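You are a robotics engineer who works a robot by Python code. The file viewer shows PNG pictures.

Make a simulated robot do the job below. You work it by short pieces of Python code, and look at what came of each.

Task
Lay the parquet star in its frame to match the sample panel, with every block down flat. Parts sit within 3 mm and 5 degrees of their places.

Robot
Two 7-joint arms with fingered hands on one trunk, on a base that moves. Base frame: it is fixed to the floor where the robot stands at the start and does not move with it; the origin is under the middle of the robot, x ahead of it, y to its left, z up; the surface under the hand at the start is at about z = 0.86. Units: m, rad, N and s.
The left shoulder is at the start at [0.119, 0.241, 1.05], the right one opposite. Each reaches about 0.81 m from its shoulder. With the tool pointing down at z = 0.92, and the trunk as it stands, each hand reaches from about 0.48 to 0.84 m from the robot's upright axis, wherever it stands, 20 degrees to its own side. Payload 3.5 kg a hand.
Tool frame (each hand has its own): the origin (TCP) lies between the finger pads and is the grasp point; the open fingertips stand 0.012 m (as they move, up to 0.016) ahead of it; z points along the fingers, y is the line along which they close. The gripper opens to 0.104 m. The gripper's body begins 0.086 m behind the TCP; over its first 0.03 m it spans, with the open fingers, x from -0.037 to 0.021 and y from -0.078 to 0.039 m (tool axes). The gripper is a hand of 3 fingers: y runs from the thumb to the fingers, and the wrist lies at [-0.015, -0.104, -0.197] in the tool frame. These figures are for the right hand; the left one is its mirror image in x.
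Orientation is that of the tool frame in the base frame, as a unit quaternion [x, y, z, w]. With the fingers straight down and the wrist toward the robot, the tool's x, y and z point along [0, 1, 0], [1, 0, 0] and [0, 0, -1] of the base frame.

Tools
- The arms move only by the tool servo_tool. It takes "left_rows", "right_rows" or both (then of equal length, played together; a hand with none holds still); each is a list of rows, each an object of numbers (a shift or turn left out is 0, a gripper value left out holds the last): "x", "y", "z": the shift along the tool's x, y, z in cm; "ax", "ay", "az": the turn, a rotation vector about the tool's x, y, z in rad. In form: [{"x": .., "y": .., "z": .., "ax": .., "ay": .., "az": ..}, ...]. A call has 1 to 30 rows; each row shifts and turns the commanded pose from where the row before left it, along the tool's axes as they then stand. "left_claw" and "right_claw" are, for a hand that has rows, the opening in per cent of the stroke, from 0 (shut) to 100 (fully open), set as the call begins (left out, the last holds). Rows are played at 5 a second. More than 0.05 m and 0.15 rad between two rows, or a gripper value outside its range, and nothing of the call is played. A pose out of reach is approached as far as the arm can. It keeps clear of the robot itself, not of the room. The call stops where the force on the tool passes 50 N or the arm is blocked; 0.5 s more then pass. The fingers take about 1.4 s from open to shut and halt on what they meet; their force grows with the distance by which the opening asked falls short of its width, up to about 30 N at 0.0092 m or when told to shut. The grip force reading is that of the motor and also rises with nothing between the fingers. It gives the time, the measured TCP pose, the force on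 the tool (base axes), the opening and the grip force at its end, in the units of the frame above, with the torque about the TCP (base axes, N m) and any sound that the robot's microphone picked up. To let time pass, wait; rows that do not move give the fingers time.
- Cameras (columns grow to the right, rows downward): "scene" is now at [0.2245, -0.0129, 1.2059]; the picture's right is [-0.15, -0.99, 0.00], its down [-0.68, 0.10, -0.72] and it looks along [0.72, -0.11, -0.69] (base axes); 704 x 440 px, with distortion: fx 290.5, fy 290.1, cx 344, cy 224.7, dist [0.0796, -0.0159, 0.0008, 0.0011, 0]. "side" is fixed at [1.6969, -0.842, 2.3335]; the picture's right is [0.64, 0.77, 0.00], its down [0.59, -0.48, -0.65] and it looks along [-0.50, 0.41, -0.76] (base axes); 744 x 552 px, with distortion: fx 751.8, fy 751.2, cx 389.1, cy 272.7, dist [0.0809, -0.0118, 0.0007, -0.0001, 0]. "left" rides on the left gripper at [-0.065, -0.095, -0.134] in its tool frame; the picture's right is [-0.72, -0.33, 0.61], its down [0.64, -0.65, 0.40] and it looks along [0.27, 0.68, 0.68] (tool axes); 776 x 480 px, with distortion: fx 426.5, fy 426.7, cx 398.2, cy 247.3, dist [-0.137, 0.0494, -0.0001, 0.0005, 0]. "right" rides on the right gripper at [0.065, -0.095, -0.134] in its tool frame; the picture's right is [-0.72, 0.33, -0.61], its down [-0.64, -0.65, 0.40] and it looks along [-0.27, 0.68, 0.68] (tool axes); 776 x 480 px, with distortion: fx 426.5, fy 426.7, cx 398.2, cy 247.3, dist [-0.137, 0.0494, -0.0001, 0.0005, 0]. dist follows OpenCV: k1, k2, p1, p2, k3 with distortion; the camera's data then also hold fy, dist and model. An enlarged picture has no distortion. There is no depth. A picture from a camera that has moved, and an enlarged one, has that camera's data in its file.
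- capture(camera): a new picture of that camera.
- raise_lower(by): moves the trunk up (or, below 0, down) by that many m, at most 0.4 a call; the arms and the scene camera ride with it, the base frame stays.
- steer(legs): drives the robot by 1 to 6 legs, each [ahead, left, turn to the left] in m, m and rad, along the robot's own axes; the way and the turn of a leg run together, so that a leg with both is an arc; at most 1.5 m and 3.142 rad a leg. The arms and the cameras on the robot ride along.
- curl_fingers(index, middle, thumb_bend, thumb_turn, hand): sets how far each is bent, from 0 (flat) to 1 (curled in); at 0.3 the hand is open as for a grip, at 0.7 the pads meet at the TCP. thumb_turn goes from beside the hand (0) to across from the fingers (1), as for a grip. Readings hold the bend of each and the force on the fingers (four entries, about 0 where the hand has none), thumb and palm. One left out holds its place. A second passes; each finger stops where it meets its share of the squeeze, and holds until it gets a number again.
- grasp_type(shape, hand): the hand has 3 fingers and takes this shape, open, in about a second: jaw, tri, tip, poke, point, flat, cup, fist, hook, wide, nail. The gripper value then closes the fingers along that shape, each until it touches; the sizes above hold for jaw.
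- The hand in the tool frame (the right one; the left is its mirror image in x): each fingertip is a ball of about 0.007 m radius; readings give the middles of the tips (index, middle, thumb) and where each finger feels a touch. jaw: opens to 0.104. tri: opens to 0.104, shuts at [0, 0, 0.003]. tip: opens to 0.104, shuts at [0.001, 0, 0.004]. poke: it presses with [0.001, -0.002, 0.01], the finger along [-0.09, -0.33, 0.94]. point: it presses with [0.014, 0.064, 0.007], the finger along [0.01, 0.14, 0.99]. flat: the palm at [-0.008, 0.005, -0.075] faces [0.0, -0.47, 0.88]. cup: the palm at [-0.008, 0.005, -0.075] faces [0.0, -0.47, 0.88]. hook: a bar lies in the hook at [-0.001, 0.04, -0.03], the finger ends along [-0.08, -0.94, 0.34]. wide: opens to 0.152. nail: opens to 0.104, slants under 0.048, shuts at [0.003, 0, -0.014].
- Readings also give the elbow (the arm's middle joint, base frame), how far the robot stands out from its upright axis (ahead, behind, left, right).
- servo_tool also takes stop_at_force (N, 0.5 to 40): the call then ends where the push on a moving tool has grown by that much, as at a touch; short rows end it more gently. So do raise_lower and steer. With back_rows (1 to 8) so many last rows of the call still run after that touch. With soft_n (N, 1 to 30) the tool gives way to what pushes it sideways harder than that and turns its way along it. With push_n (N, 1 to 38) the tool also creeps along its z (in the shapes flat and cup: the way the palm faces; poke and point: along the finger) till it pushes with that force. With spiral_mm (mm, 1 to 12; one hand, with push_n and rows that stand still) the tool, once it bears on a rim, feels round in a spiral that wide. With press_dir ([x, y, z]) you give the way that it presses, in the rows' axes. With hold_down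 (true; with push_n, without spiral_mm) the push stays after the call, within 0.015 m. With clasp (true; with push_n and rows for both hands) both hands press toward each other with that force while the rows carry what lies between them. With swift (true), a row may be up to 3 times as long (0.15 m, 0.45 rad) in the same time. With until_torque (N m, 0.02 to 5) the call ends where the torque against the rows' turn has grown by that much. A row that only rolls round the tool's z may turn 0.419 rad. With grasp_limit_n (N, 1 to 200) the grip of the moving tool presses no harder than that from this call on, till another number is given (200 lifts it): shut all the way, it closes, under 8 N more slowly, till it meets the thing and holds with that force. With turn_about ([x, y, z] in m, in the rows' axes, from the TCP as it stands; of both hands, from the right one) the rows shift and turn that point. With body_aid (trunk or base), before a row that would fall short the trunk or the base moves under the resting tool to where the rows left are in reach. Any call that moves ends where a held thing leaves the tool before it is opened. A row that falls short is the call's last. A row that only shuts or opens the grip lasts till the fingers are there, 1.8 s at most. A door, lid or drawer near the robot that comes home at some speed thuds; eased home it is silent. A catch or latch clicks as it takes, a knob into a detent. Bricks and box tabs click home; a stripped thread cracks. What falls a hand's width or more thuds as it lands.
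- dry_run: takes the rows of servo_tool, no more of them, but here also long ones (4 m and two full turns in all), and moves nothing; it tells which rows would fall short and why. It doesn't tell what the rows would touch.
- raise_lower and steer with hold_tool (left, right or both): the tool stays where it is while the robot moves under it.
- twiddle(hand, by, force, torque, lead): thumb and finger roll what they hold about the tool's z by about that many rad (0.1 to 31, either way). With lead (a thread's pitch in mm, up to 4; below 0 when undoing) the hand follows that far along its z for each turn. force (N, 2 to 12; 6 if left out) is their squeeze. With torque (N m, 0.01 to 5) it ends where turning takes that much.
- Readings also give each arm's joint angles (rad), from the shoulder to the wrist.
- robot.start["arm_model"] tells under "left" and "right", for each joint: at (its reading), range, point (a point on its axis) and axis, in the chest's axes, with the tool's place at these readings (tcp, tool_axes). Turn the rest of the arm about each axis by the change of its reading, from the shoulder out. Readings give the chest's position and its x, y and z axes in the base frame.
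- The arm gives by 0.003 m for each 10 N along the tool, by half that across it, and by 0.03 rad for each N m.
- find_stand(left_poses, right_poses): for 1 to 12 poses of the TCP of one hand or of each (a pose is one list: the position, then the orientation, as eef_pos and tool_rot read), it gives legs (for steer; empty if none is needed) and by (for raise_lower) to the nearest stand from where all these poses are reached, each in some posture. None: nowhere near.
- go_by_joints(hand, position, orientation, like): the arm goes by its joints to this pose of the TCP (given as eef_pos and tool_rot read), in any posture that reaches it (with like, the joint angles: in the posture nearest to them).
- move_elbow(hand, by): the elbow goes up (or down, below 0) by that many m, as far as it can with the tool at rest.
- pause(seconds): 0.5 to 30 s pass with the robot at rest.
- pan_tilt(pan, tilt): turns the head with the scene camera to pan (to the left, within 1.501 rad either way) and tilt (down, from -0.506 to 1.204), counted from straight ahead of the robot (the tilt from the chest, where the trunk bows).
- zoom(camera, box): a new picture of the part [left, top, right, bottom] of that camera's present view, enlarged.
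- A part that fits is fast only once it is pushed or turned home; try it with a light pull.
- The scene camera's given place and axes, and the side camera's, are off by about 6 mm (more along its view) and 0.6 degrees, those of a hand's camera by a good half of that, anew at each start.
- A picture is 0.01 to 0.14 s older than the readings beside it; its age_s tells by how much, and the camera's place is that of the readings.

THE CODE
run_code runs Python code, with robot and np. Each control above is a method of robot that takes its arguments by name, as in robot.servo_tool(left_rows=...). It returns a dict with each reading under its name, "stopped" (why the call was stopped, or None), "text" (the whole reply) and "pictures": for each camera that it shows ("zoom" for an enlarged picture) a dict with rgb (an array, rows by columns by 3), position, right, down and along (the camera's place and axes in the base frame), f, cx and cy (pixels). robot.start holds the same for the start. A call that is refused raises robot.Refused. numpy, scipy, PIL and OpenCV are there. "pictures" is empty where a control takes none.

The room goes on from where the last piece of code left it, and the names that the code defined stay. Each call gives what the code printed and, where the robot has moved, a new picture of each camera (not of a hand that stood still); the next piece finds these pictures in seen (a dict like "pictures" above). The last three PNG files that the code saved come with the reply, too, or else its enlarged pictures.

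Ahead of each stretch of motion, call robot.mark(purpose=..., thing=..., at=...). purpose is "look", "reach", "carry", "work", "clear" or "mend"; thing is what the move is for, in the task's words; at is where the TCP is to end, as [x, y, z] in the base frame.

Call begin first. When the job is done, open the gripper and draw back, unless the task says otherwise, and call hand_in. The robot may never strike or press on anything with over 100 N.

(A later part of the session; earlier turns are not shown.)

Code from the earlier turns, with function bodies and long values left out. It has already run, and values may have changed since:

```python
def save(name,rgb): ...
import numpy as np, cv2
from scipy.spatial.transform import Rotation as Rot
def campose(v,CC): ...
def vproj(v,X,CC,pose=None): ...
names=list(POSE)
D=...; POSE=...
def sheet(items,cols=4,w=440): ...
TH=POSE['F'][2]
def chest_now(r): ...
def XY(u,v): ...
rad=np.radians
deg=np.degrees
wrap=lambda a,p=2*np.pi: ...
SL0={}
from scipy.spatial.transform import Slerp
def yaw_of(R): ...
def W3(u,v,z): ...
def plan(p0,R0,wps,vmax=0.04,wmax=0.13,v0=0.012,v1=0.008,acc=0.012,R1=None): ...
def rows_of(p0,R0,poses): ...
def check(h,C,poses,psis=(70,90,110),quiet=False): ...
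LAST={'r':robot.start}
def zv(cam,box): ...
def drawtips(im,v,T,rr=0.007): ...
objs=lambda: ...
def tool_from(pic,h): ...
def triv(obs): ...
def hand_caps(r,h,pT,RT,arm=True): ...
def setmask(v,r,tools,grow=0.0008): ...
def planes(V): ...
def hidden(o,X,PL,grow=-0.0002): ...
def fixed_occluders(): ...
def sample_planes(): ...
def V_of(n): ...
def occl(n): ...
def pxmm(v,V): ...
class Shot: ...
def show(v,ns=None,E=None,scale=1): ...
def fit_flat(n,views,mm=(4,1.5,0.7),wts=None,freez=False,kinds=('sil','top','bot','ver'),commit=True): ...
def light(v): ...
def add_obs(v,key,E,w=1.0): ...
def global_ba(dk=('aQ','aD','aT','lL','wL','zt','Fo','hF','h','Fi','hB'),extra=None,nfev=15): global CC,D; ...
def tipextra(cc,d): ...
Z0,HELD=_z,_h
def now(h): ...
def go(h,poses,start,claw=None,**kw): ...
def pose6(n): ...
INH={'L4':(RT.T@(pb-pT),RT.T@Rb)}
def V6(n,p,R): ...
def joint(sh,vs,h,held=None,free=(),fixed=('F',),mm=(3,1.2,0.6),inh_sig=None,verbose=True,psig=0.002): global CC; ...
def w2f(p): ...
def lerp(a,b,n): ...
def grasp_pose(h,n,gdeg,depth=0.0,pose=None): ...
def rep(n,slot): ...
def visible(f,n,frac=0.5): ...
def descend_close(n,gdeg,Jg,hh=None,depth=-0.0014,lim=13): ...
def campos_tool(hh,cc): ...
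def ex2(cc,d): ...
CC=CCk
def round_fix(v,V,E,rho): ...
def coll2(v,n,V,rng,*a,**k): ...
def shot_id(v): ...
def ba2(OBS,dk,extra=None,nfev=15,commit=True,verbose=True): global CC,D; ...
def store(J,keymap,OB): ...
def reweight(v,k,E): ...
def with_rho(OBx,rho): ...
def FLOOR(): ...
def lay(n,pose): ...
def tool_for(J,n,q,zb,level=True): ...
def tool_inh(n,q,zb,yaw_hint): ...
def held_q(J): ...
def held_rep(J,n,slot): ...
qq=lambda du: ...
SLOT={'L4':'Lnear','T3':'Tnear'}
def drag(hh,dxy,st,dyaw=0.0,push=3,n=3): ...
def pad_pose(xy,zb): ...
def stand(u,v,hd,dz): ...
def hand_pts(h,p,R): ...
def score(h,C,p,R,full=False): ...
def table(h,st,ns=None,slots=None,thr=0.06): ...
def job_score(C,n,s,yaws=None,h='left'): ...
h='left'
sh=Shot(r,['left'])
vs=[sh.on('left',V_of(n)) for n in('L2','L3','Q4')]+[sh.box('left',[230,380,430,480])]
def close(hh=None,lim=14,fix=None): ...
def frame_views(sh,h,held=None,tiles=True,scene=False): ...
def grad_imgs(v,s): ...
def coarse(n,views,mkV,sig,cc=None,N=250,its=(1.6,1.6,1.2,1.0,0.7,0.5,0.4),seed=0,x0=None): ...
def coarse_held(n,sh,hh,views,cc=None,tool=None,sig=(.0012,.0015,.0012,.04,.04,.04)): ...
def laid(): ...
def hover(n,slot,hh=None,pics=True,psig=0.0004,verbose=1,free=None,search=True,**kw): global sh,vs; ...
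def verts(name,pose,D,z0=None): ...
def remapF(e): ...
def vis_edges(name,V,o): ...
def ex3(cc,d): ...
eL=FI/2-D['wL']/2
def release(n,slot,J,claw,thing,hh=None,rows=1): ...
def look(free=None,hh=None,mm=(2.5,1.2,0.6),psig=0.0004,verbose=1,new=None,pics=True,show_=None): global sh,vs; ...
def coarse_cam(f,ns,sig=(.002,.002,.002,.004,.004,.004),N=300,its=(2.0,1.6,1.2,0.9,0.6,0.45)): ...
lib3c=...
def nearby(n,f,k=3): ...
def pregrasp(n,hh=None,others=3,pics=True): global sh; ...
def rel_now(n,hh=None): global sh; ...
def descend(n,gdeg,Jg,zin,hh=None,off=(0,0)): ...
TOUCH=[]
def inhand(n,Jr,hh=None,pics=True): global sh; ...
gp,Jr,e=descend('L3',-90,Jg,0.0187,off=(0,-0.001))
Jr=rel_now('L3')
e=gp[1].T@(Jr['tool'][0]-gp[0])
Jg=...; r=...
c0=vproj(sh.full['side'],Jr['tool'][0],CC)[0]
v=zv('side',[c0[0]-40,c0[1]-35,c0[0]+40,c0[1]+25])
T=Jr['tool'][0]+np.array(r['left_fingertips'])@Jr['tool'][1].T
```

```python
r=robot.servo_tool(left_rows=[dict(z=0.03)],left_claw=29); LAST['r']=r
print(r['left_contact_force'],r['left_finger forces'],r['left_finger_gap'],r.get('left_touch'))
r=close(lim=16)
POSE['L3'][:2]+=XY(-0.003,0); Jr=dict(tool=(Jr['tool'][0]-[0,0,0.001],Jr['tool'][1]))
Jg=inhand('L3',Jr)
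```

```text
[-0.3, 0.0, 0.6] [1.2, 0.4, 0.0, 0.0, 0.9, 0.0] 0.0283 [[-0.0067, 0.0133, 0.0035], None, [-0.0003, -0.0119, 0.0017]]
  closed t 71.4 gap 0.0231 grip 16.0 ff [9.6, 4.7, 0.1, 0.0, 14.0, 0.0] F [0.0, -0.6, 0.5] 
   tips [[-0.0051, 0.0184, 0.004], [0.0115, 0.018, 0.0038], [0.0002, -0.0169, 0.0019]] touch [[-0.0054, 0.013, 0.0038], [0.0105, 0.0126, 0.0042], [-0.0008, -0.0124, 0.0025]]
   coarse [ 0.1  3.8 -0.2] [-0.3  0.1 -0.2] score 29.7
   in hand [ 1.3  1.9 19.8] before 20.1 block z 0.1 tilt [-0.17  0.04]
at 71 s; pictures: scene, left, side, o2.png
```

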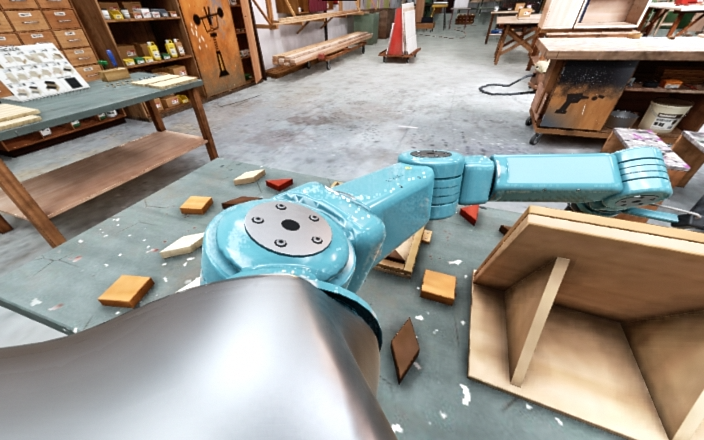

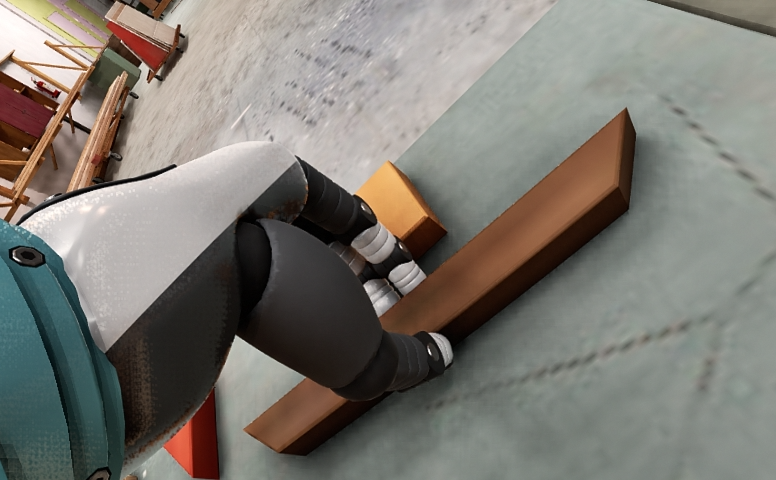

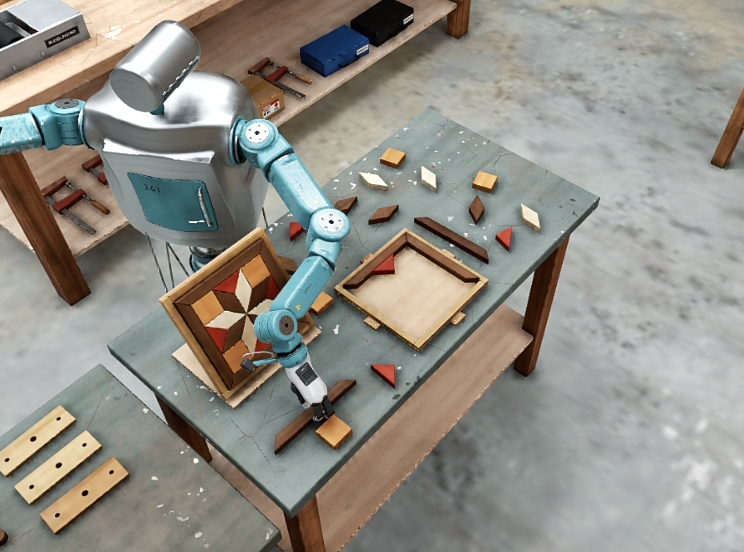

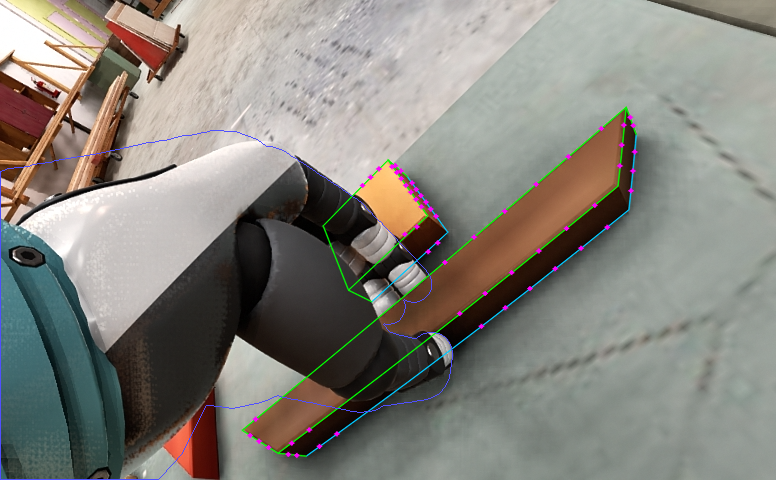

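```python
def carry(n,slot,q,zb,yaw_hint,vias,thing,st,zlift=0.93,ztop=0.95,psis=(75,90,105),run=True,hh=None):
    hh=hh or h; y0=yaw_of(st[1]); hp,hR=tool_inh(n,q,zb,TH+rad(yaw_hint)); yS=y0+wrap(yaw_of(hR)-y0)
    wp=[np.r_[st[0][:2],zlift,y0]]+[np.r_[W3(a,b,c),TH+rad(d)] for a,b,c,d in vias]+[np.r_[hp[:2],max(ztop,hp[2]+0.025),yS],np.r_[hp,yS]]
    poses=plan(*st,wp,v0=0.006,v1=0.006,acc=0.010,R1=hR); o=check(hh,chest_now(LAST['r']),poses,psis=psis)
    d=robot.dry_run(**{hh+'_rows':rows_of(*st,poses)[:30]})['text']
    if 'every row is in reach' not in d or o[:,0].min()<0.008 or not run: print('NOT RUN',d[:500]); return None
    robot.mark(purpose='carry',thing=thing,at=[float(hp[0]),float(hp[1]),float(hp[2]-zb+0.006)])
    return go(hh,poses,st)
r=carry('L3','Lright',[0.012,-eL,SL0['Lright'][2]],0.016,-90,[(0.855,-0.47,0.945,-12)],'border strip',Jg['tool'])
J=hover('L3','Lright',psig=0.0003)
```

```text
19 rows; hand-sample 0.091; reach 0.415..0.515 margin [-1.67 -0.57  0.33] arm clear [0.048 0.037 0.022]
t 75.7 stop None | uvz [ 0.8016 -0.283   0.9077] yaw -90.09 tilt [ 0.42 -0.32] F [1.0, -0.5, -1.1] gap 0.0228 grip 15.4 elb [ 0.583 -0.034  1.159] psi 78 chest z 1.1426
   err uvz mm [ 2.43 -1.19 -0.33] deg [ 0.29  0.17 -0.17] tips [[-0.0051, 0.0184, 0.004], [0.0115, 0.018, 0.0038], [0.0002, -0.0169, 0.0019]] ff [9.1, 4.5, 0.0, 0.1, 13.8, 0.0]
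   coarse [ 0.4 -0.6 -1. ] [ 1.3  0.4 -0.1] score 49.9
  cam left [-0.   1.4 -1.3  0.8 -1.4 -0.4];  cam side [-0.   0.  -0.  -0.   0.  -0.1];
   F {'side': (95, 0.13), 'left': (5, 0.04)}
   L3 {'side': (33, 0.23), 'left': (31, 0.13)}
   in-hand change [-0.28  0.77  1.3 ] [-0.76 -0.18  0.06]
   held vs slot: du,dv mm [15.26  0.24] dyaw -0.08 bottom over floor mm [16.  16.3 15.7 15.3] tilt [-0.18 -0.74] inh [ 1.6  1.7 20.1]
   tool uvz [ 0.8022 -0.2814  0.9083] yaw -90.07
at 76 s; pictures: scene, left, side, o1.png
```

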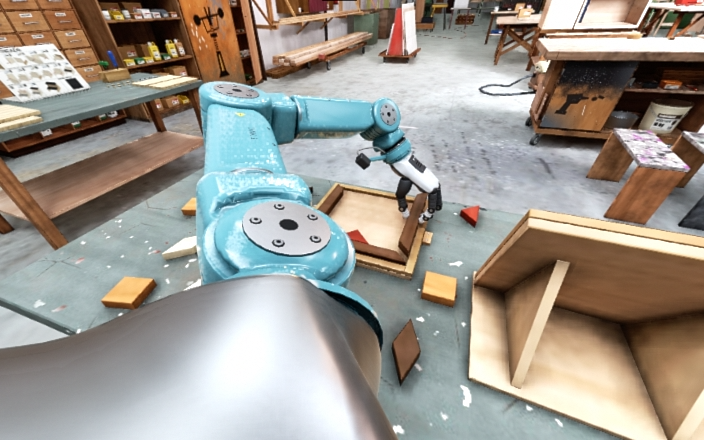

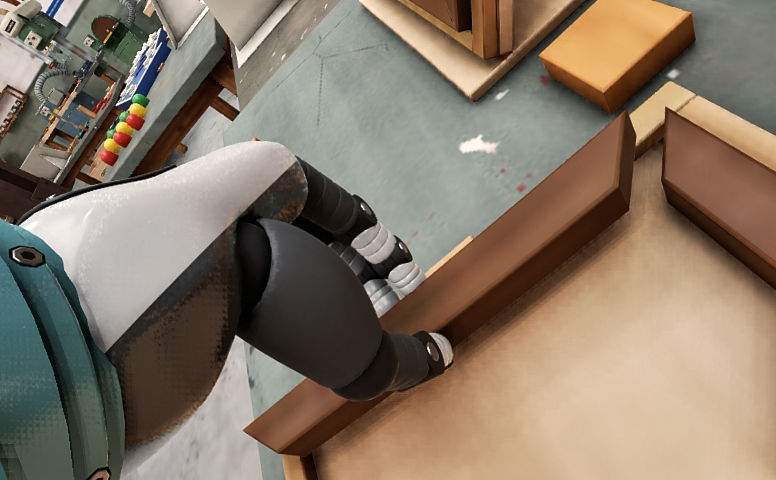

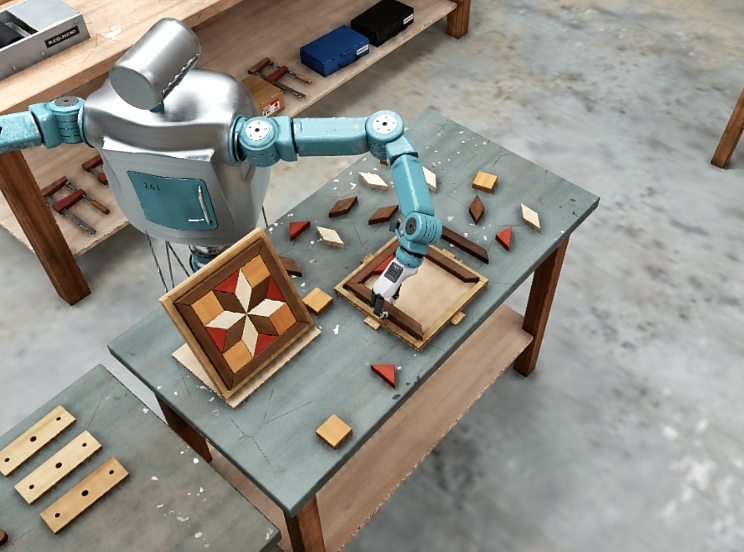

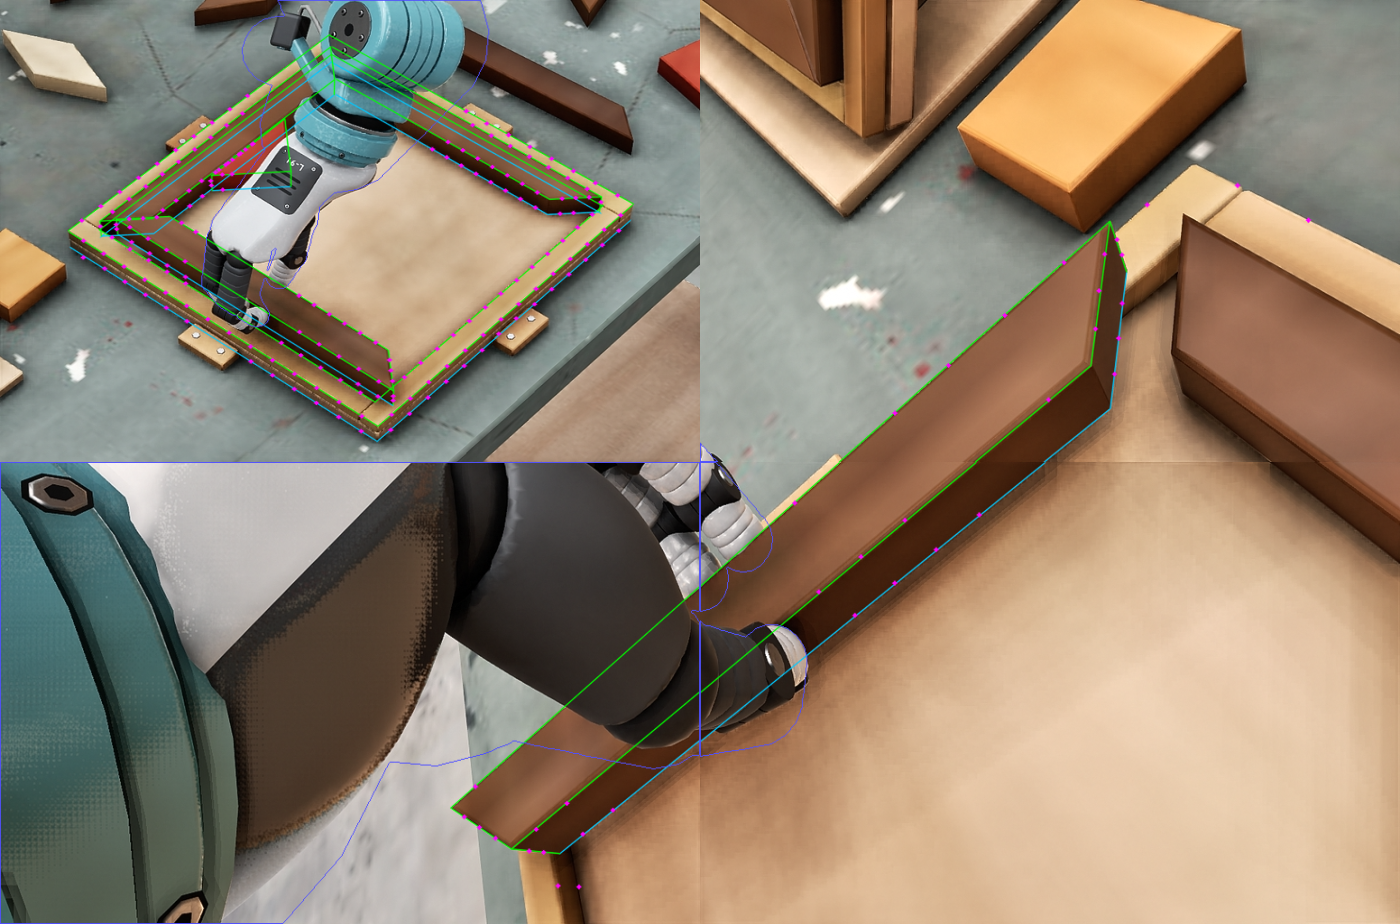

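```python
lib3d=lib3c.replace("""                        if ((V-o)@Rc[2]).min()<0.02: continue
                        uv=vproj(v,V,CC)
                        if uv[:,0].max()<0 or uv[:,1].max()<0 or uv[:,0].min()>W or uv[:,1].min()>H: continue""",
"""                        if not inview(v,V,(o,Rc)): continue""")
assert lib3d!=lib3c
lib8=r'''
def inview(v,V,cp):
    H,W=v['rgb'].shape[:2]; n=len(V)//2; t=np.linspace(0,1,9)[:,None,None]; X=(V[:n]+t*(np.roll(V[:n],1,0)-V[:n])).reshape(-1,3)
    d=X-cp[0]; X=X[(d@cp[1][2])>0.5*np.linalg.norm(d,axis=1)]
    if not len(X): return False
    uv=vproj(v,X,CC,cp); return bool(((uv>0).all(1)&(uv[:,0]<W)&(uv[:,1]<H)).any())
def draw(v,objs,CC,pts=None,scale=1):
    im=np.ascontiguousarray(v['rgb']).astype(np.uint8).copy()
    if scale!=1: im=cv2.resize(im,None,fx=scale,fy=scale,interpolation=cv2.INTER_CUBIC)
    cp=campose(v,CC); PLa={n:planes(V) for n,V in objs if n!='F'}
    for name,V in objs:
        PL=[p for n,p in PLa.items() if n!=name]
        for i,j,k in vis_edges(name,V,cp[0]):
            X=V[i]+np.linspace(0,1,25)[:,None]*(V[j]-V[i]); d=X-cp[0]; ok=((d@cp[1][2])>0.45*np.linalg.norm(d,axis=1))&~hidden(cp[0],X+[0,0,.0003],PL)
            uv=(vproj(v,X,CC,cp)+0.5)*scale-0.5; ok&=np.abs(uv).max(1)<5000; q=np.round(np.clip(uv,-6000,6000)*16).astype(np.int32)
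            for a in np.nonzero(ok[1:]&ok[:-1])[0]: cv2.line(im,tuple(q[a]),tuple(q[a+1]),(0,255,0) if k!='bot' else (0,200,255),1,cv2.LINE_AA,4)
    if pts is not None:
        for u in pts: cv2.circle(im,tuple(np.round(((np.array(u)+0.5)*scale-0.5)*16).astype(int)),32,(255,0,255),-1,cv2.LINE_AA,4)
    return im
def loose_refs(f):
    cp=campose(f,CC); return [m for m in names if m!='F' and m not in Z0 and m not in HELD and np.linalg.norm(POSE[m][:2]-cp[0][:2])<0.3 and visible(f,m,0.7)][:2]
def hover(n,slot,hh=None,pics=True,psig=0.0003,verbose=1,free=None,search=True,**kw):
    global sh,vs
    hh=hh or h; sh=Shot(LAST['r'],[hh]); f=sh.full[hh]; pT,RT=sh.tools[hh]; HELD[n]=V6(n,pT+RT@INH[n][0],RT@INH[n][1])
    vs=frame_views(sh,hh,n); free=laid() if free is None else free; ref=loose_refs(f)
    xc=coarse_cam(f,['F']+laid()+ref)
    if search:
        Jf=joint(sh,vs,hh,fixed=['F']+laid()+ref,mm=(1.2,),verbose=False,xc=xc)
        coarse_held(n,sh,hh,[f,vs[0]],Jf['cc'],Jf['tool']); xc=Jf['cc'][hh]-CC[hh]
    J=joint(sh,vs,hh,n,free=free,fixed=['F']+[m for m in laid() if m not in free]+ref,psig=psig,verbose=verbose,xc=xc,mm=(1.4,0.7),**kw); held_rep(J,n,slot); INH[n]=J['inh']
    if pics: save('o1.png',sheet(J['ims'],2,700))
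    return J
def look(free=None,hh=None,psig=0.0003,verbose=1,new=None,pics=True,show_=None):
    global sh,vs
    hh=hh or h; sh=Shot(LAST['r'],[hh]); f=sh.full[hh]; vs=frame_views(sh,hh); free=laid() if free is None else free; ref=loose_refs(f)
    if new and new[0]!='L': vs.append(sh.on(hh,V_of(new),margin=1.6))
    xc=coarse_cam(f,['F']+[m for m in laid() if m!=new]+ref)
    Jl=joint(sh,vs,hh,free=free,fixed=['F']+[m for m in laid() if m not in free]+ref,mm=(1.6,1.6,1.0,0.6) if new else (1.2,0.6),verbose=verbose,psig={m:(0.002 if m==new else psig) for m in free},xc=xc)
    for n in (show_ or free): rep(n,SLOT[n])
    if pics: save('o1.png',sheet(Jl['ims'],2,700))
    return Jl
'''
open('lib8.py','w').write(lib8+'\n'+lib3d); exec(lib3d); exec(lib8)
J=hover('L3','Lright',search=False,verbose=2,pics=False); rep('L4','Lnear')
th=SL0['Lright'][2]
a=tool_for(J,'L3',[0.006,-eL+0.0004,th],0.015); b=tool_for(J,'L3',[0.0004,-eL+0.0008,th],0.012)
r=go(h,lerp(J['tool'],a,2)+lerp(a,b,2)+[b],J['tool'],stop_at_force=3)
J=hover('L3','Lright',search=False,verbose=2)
```

```text
cam left [-1.6  1.  -1.4 -1.6  6.1  1.1];  cam side [-0.   0.   0.   0.   0.1  0. ];
   F {'side': (95, 0.11), 'left': (5, 0.25)}
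   Q3 {'side': (23, 0.19), 'left': (41, 0.21)}
   L4 {'side': (20, 0.06), 'left': (10, 0.03)}
   T3 {'side': (11, 0.09)}
   L2 {'side': (28, 0.07)}
   L3 {'side': (33, 0.25), 'left': (31, 0.11)}
   in-hand change [-0.14  0.13  0.18] [-0.09  0.17 -0.13]
   held vs slot: du,dv mm [15.27  0.35] dyaw -0.10 bottom over floor mm [16.  16.4 15.9 15.3] tilt [-0.17 -1.05] inh [ 1.4  1.8 20.3]
   tool uvz [ 0.8025 -0.2813  0.9085] yaw -90.22
L4 Lnear du,dv [-0.39 -0.17] dyaw 0.01
t 76.8 stop None | uvz [ 0.7859 -0.2819  0.9029] yaw -90.11 tilt [-0.38 -0.4 ] F [1.2, -0.2, -1.0] gap 0.0228 grip 15.8 elb [ 0.576 -0.025  1.164] psi 76 chest z 1.1426
   err uvz mm [-1.69 -0.9  -1.73] deg [-0.02 -0.24  0.01] tips [[-0.0051, 0.0184, 0.004], [0.0115, 0.018, 0.0038], [0.0002, -0.0169, 0.0019]] ff [9.3, 4.5, 0.1, 0.0, 13.7, 0.0]
  cam left [-3.3  0.3 -2.  -3.9  7.7  0.7];  cam side [-0.1  0.   0.   0.   0.1  0.1];
   F {'side': (95, 0.1), 'left': (3, 0.51)}
   Q3 {'side': (23, 0.19), 'left': (41, 0.07)}
   L4 {'side': (13, 0.09), 'left': (12, 0.09)}
   T3 {'side': (3, 0.05)}
   L2 {'side': (31, 0.06)}
   L3 {'side': (35, 0.14), 'left': (28, 0.09)}
   in-hand change [ 0.01 -0.07 -0.04] [-0.23 -0.1  -0.13]
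   held vs slot: du,dv mm [0.18 1.26] dyaw 0.07 bottom over floor mm [12.4 12.5 12.6 12.6] tilt [ 0.05 -0.17] inh [ 1.4  1.8 20.3]
   tool uvz [ 0.7874 -0.2803  0.9051] yaw -90.18
at 77 s; pictures: scene, left, side, o1.png
```

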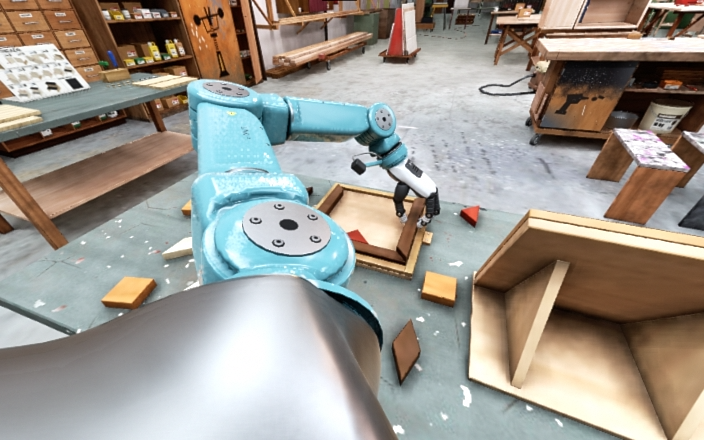

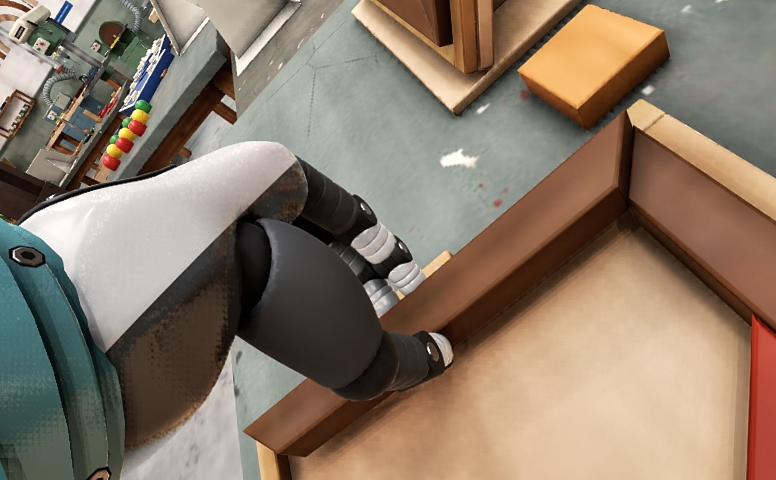

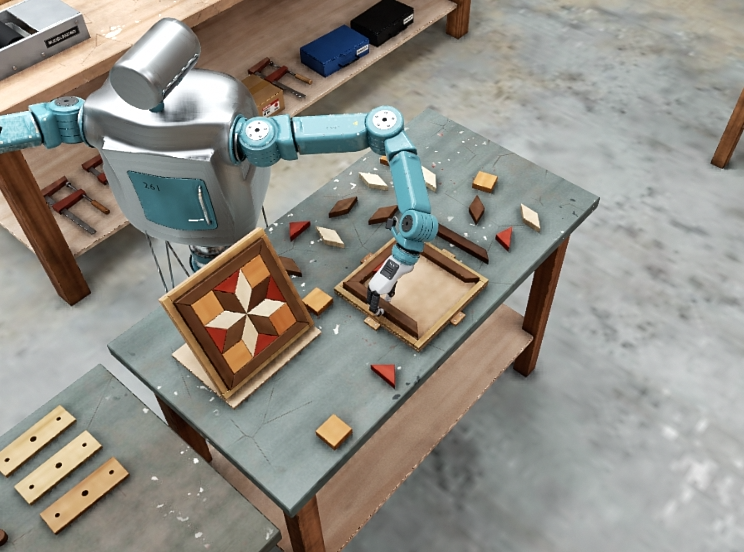

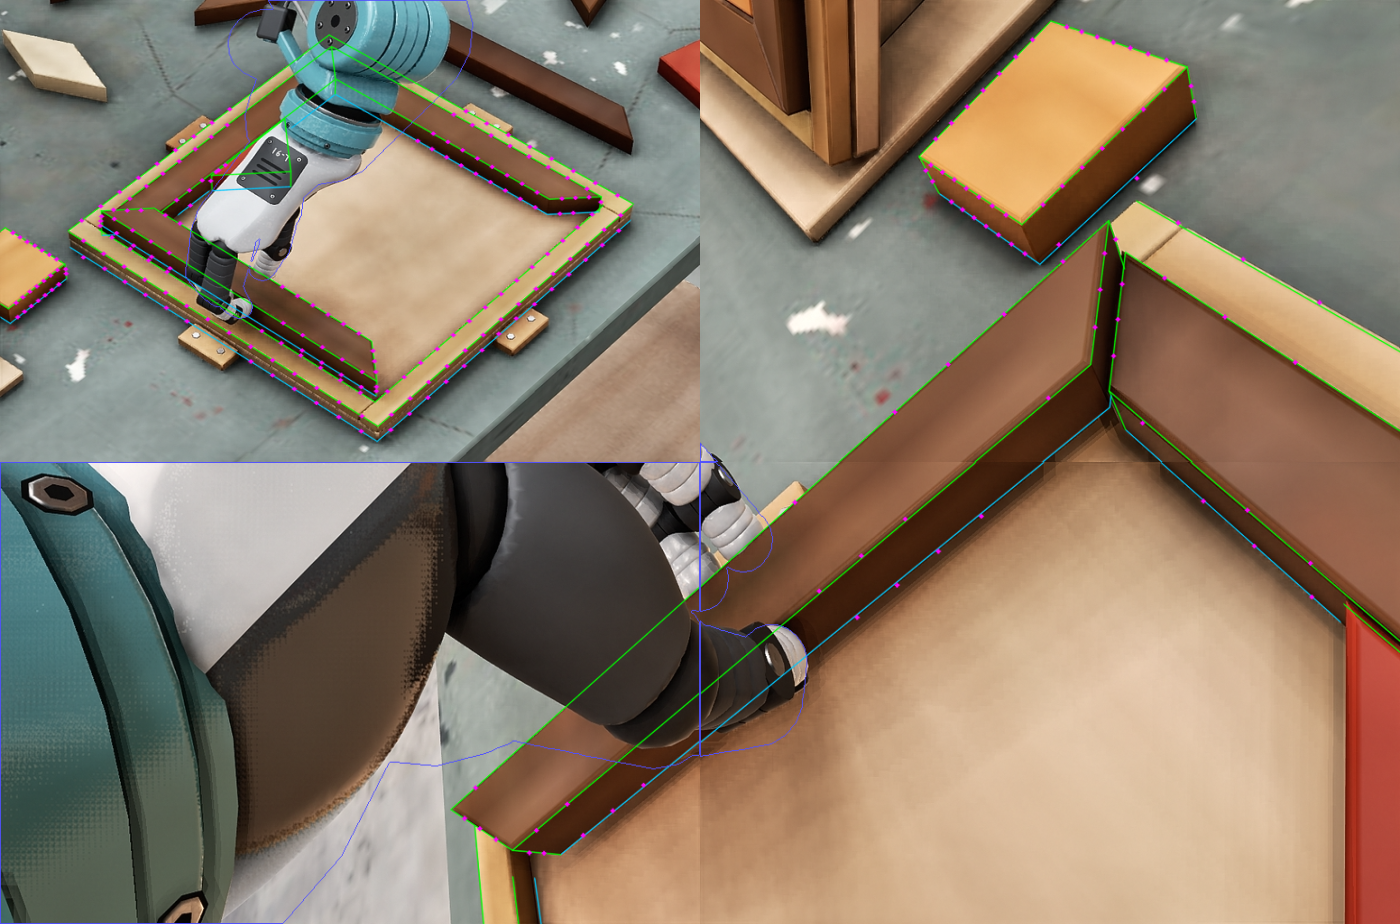

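```python
poses=[tool_for(J,'L3',[0.0002,-eL+dv,th],z) for dv,z in((0.001,0.0105),(0.0008,0.008),(0.0007,0.0055),(0.0003,0.004),(-0.0002,0.0036),(-0.0003,0.0036))]
r=go(h,poses,J['tool'],stop_at_force=3)
J=hover('L3','Lright',search=False,pics=False); rep('L4','Lnear')
```

```text
t 78.2 stop None | uvz [ 0.7859 -0.2823  0.8959] yaw -90.09 tilt [-0.9  -0.33] F [-0.9, 1.5, -0.7] gap 0.0228 grip 16.0 elb [ 0.576 -0.026  1.16 ] psi 75 chest z 1.1426
   err uvz mm [-1.53 -0.08 -0.24] deg [-0.76 -0.33  0.17] tips [[-0.0051, 0.0184, 0.004], [0.0115, 0.018, 0.0038], [0.0002, -0.0169, 0.0019]] ff [8.8, 4.6, 0.0, 0.0, 14.3, 0.0]
  cam left [-2.2  0.3 -0.4 -4.9  5.3  4.5];  cam side [-0.   0.   0.   0.   0.   0.1];
   F {'side': (95, 0.11), 'left': (8, 0.05)}
   L3 {'side': (27, 0.11), 'left': (22, 0.06)}
   in-hand change [0.57 0.16 0.25] [ 0.13  1.7  -0.  ]
   held vs slot: du,dv mm [ 1.01 -0.32] dyaw 0.06 bottom over floor mm [ 8.1  7.1  0.6 -0.2] tilt [-1.98  0.22] inh [ 2.   1.9 20.5]
   tool uvz [ 0.7875 -0.2815  0.8967] yaw -90.22
L4 Lnear du,dv [-0.4   0.69] dyaw -0.04
at 78 s; pictures: scene, left, side, 478_zoom.png, 479_zoom.png, 480_zoom.png
```

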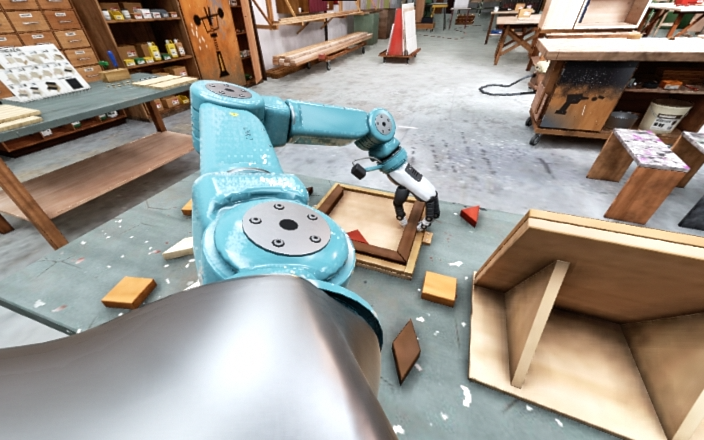

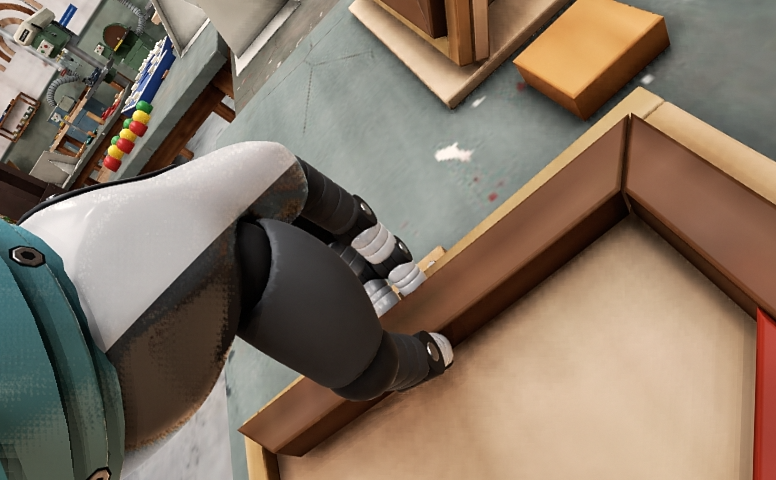

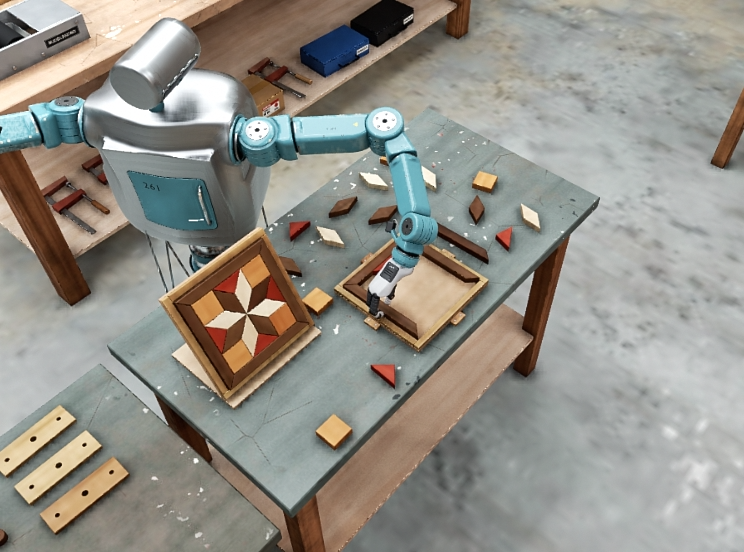

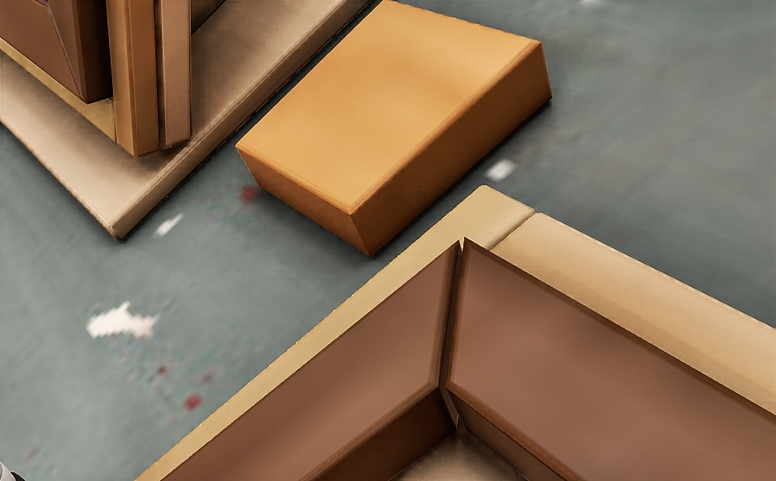

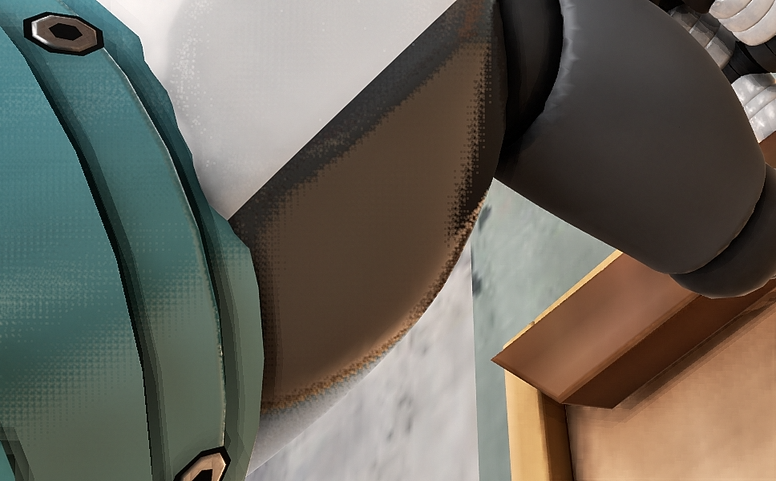

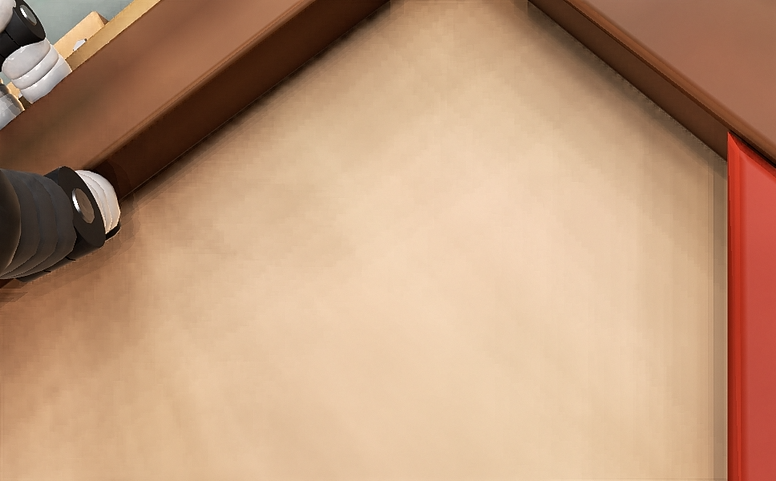

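```python
st=J['tool']; d=np.r_[XY(-0.0013,0.0001),0]
r=go(h,[(st[0]+d*0.5,st[1]),(st[0]+d,st[1]),(st[0]+d,st[1])],st,stop_at_force=3)
J=hover('L3','Lright',search=True,pics=False); rep('L4','Lnear')
c0=vproj(sh.full['side'],J['VV']['L3'][0],CC)[0]; save('o1.png',zv('side',[c0[0]-40,c0[1]-30,c0[0]+40,c0[1]+30])['rgb']); save('o2.png',zv('left',[200,380,340,470])['rgb'])
```

```text
t 79.0 stop None | uvz [ 0.7863 -0.2832  0.8959] yaw -90.09 tilt [-0.89 -0.11] F [0.3, 0.3, -0.3] gap 0.0228 grip 15.9 elb [ 0.574 -0.028  1.159] psi 75 chest z 1.1426
   err uvz mm [ 0.1  -1.76 -0.84] deg [-0.42 -0.22  0.12] tips [[-0.0051, 0.0184, 0.004], [0.0115, 0.018, 0.0038], [0.0002, -0.0169, 0.0019]] ff [8.7, 4.5, 0.0, 0.0, 14.2, 0.0]
   coarse [ 0.1 -0.7 -1.5] [ 0.8 -0.3  0.1] score 47.2
  cam left [-1.6  0.5 -1.2 -4.   7.1  1.4];  cam side [-0.   0.   0.   0.   0.   0.1];
   F {'side': (95, 0.12), 'left': (8, 0.07)}
   L3 {'side': (26, 0.09), 'left': (23, 0.08)}
   in-hand change [0.13 0.83 1.48] [-0.35  0.14 -0.05]
   held vs slot: du,dv mm [ 0.64 -0.25] dyaw 0.07 bottom over floor mm [ 7.4  6.7  0.7 -0.2] tilt [-1.81 -0.2 ] inh [ 2.1  1.8 20.6]
   tool uvz [ 0.787  -0.2816  0.8965] yaw -90.17
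L4 Lnear du,dv [-0.38  0.71] dyaw -0.03
at 79 s; pictures: scene, side, o1.png, o2.png
```

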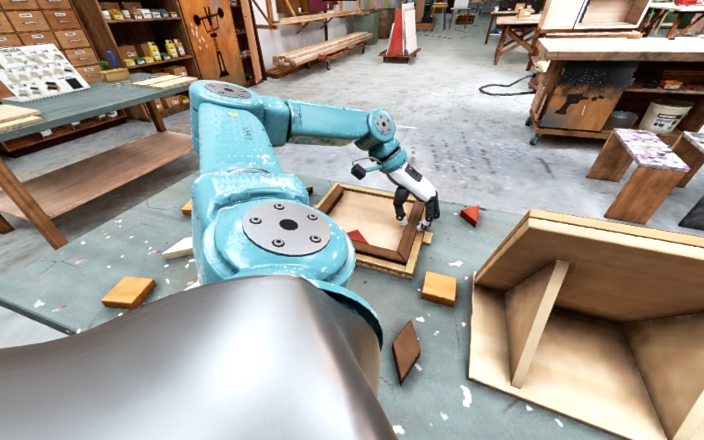

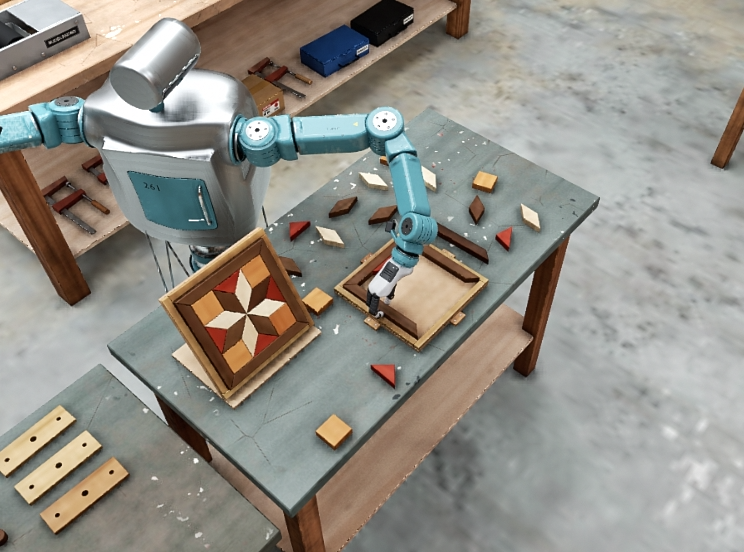

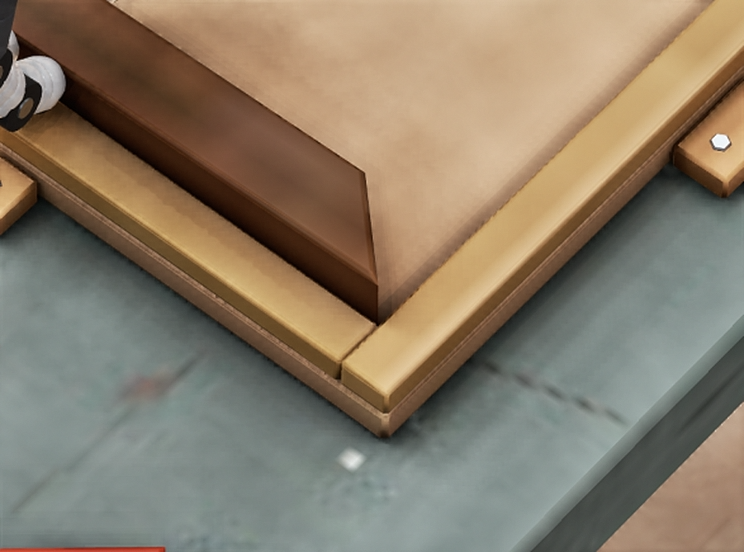

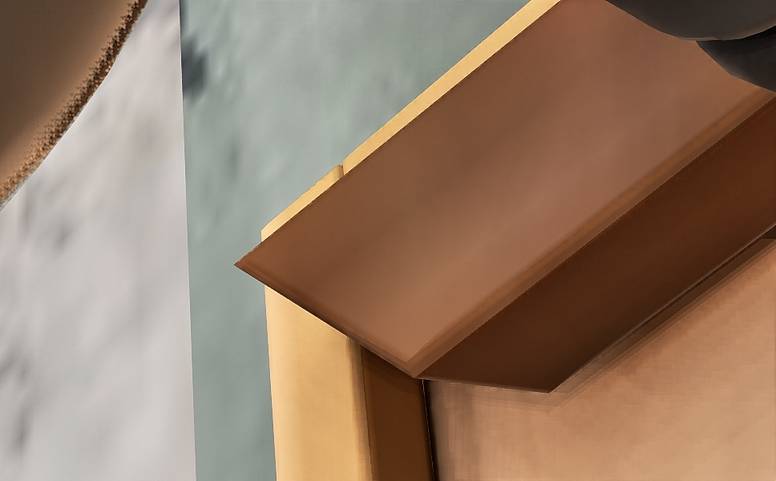

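```python
r=release('L3','Lright',J,55,'border strip')
Jl=look(new='L3',verbose=2)
CCk=CC; CC=Jl['cc']; x,E=fit_flat('L3',vs,freez=True,commit=False,mm=(1.5,0.7)); CC=CCk
```

```text
released t 80.6 None gap 0.0555 F [0.3, 0.4, -0.4] ff [0.0, 0.0, 0.0, 0.0, 0.0, 0.1]
  cam left [-2.4  0.8 -1.7 -3.9  7.   1.8];  cam side [-0.   0.   0.   0.   0.1  0.1];
   F {'side': (89, 0.11), 'left': (10, 0.16)}
   Q3 {'side': (23, 0.19), 'left': (45, 0.12)}
   L4 {'side': (20, 0.06), 'left': (12, 0.11)}
   T3 {'side': (5, 0.08)}
   L2 {'side': (31, 0.06)}
   L3 {'side': (26, 0.06), 'left': (29, 0.09)}
L4 Lnear du,dv [-0.39  0.76] dyaw -0.01
T3 Tnear du,dv [0.05 1.04] dyaw 0.28
L2 Lleft du,dv [-0.58  0.26] dyaw 0.03
L3 Lright du,dv [ 0.12 -0.13] dyaw 0.07
L3 moved mm [-0.01  0.01] deg 0.03 dz -0.04 pts [28, 9, 8, 14] med mm [0.07 0.12 0.05 0.18]
at 81 s; pictures: scene, left, side, o1.png
```

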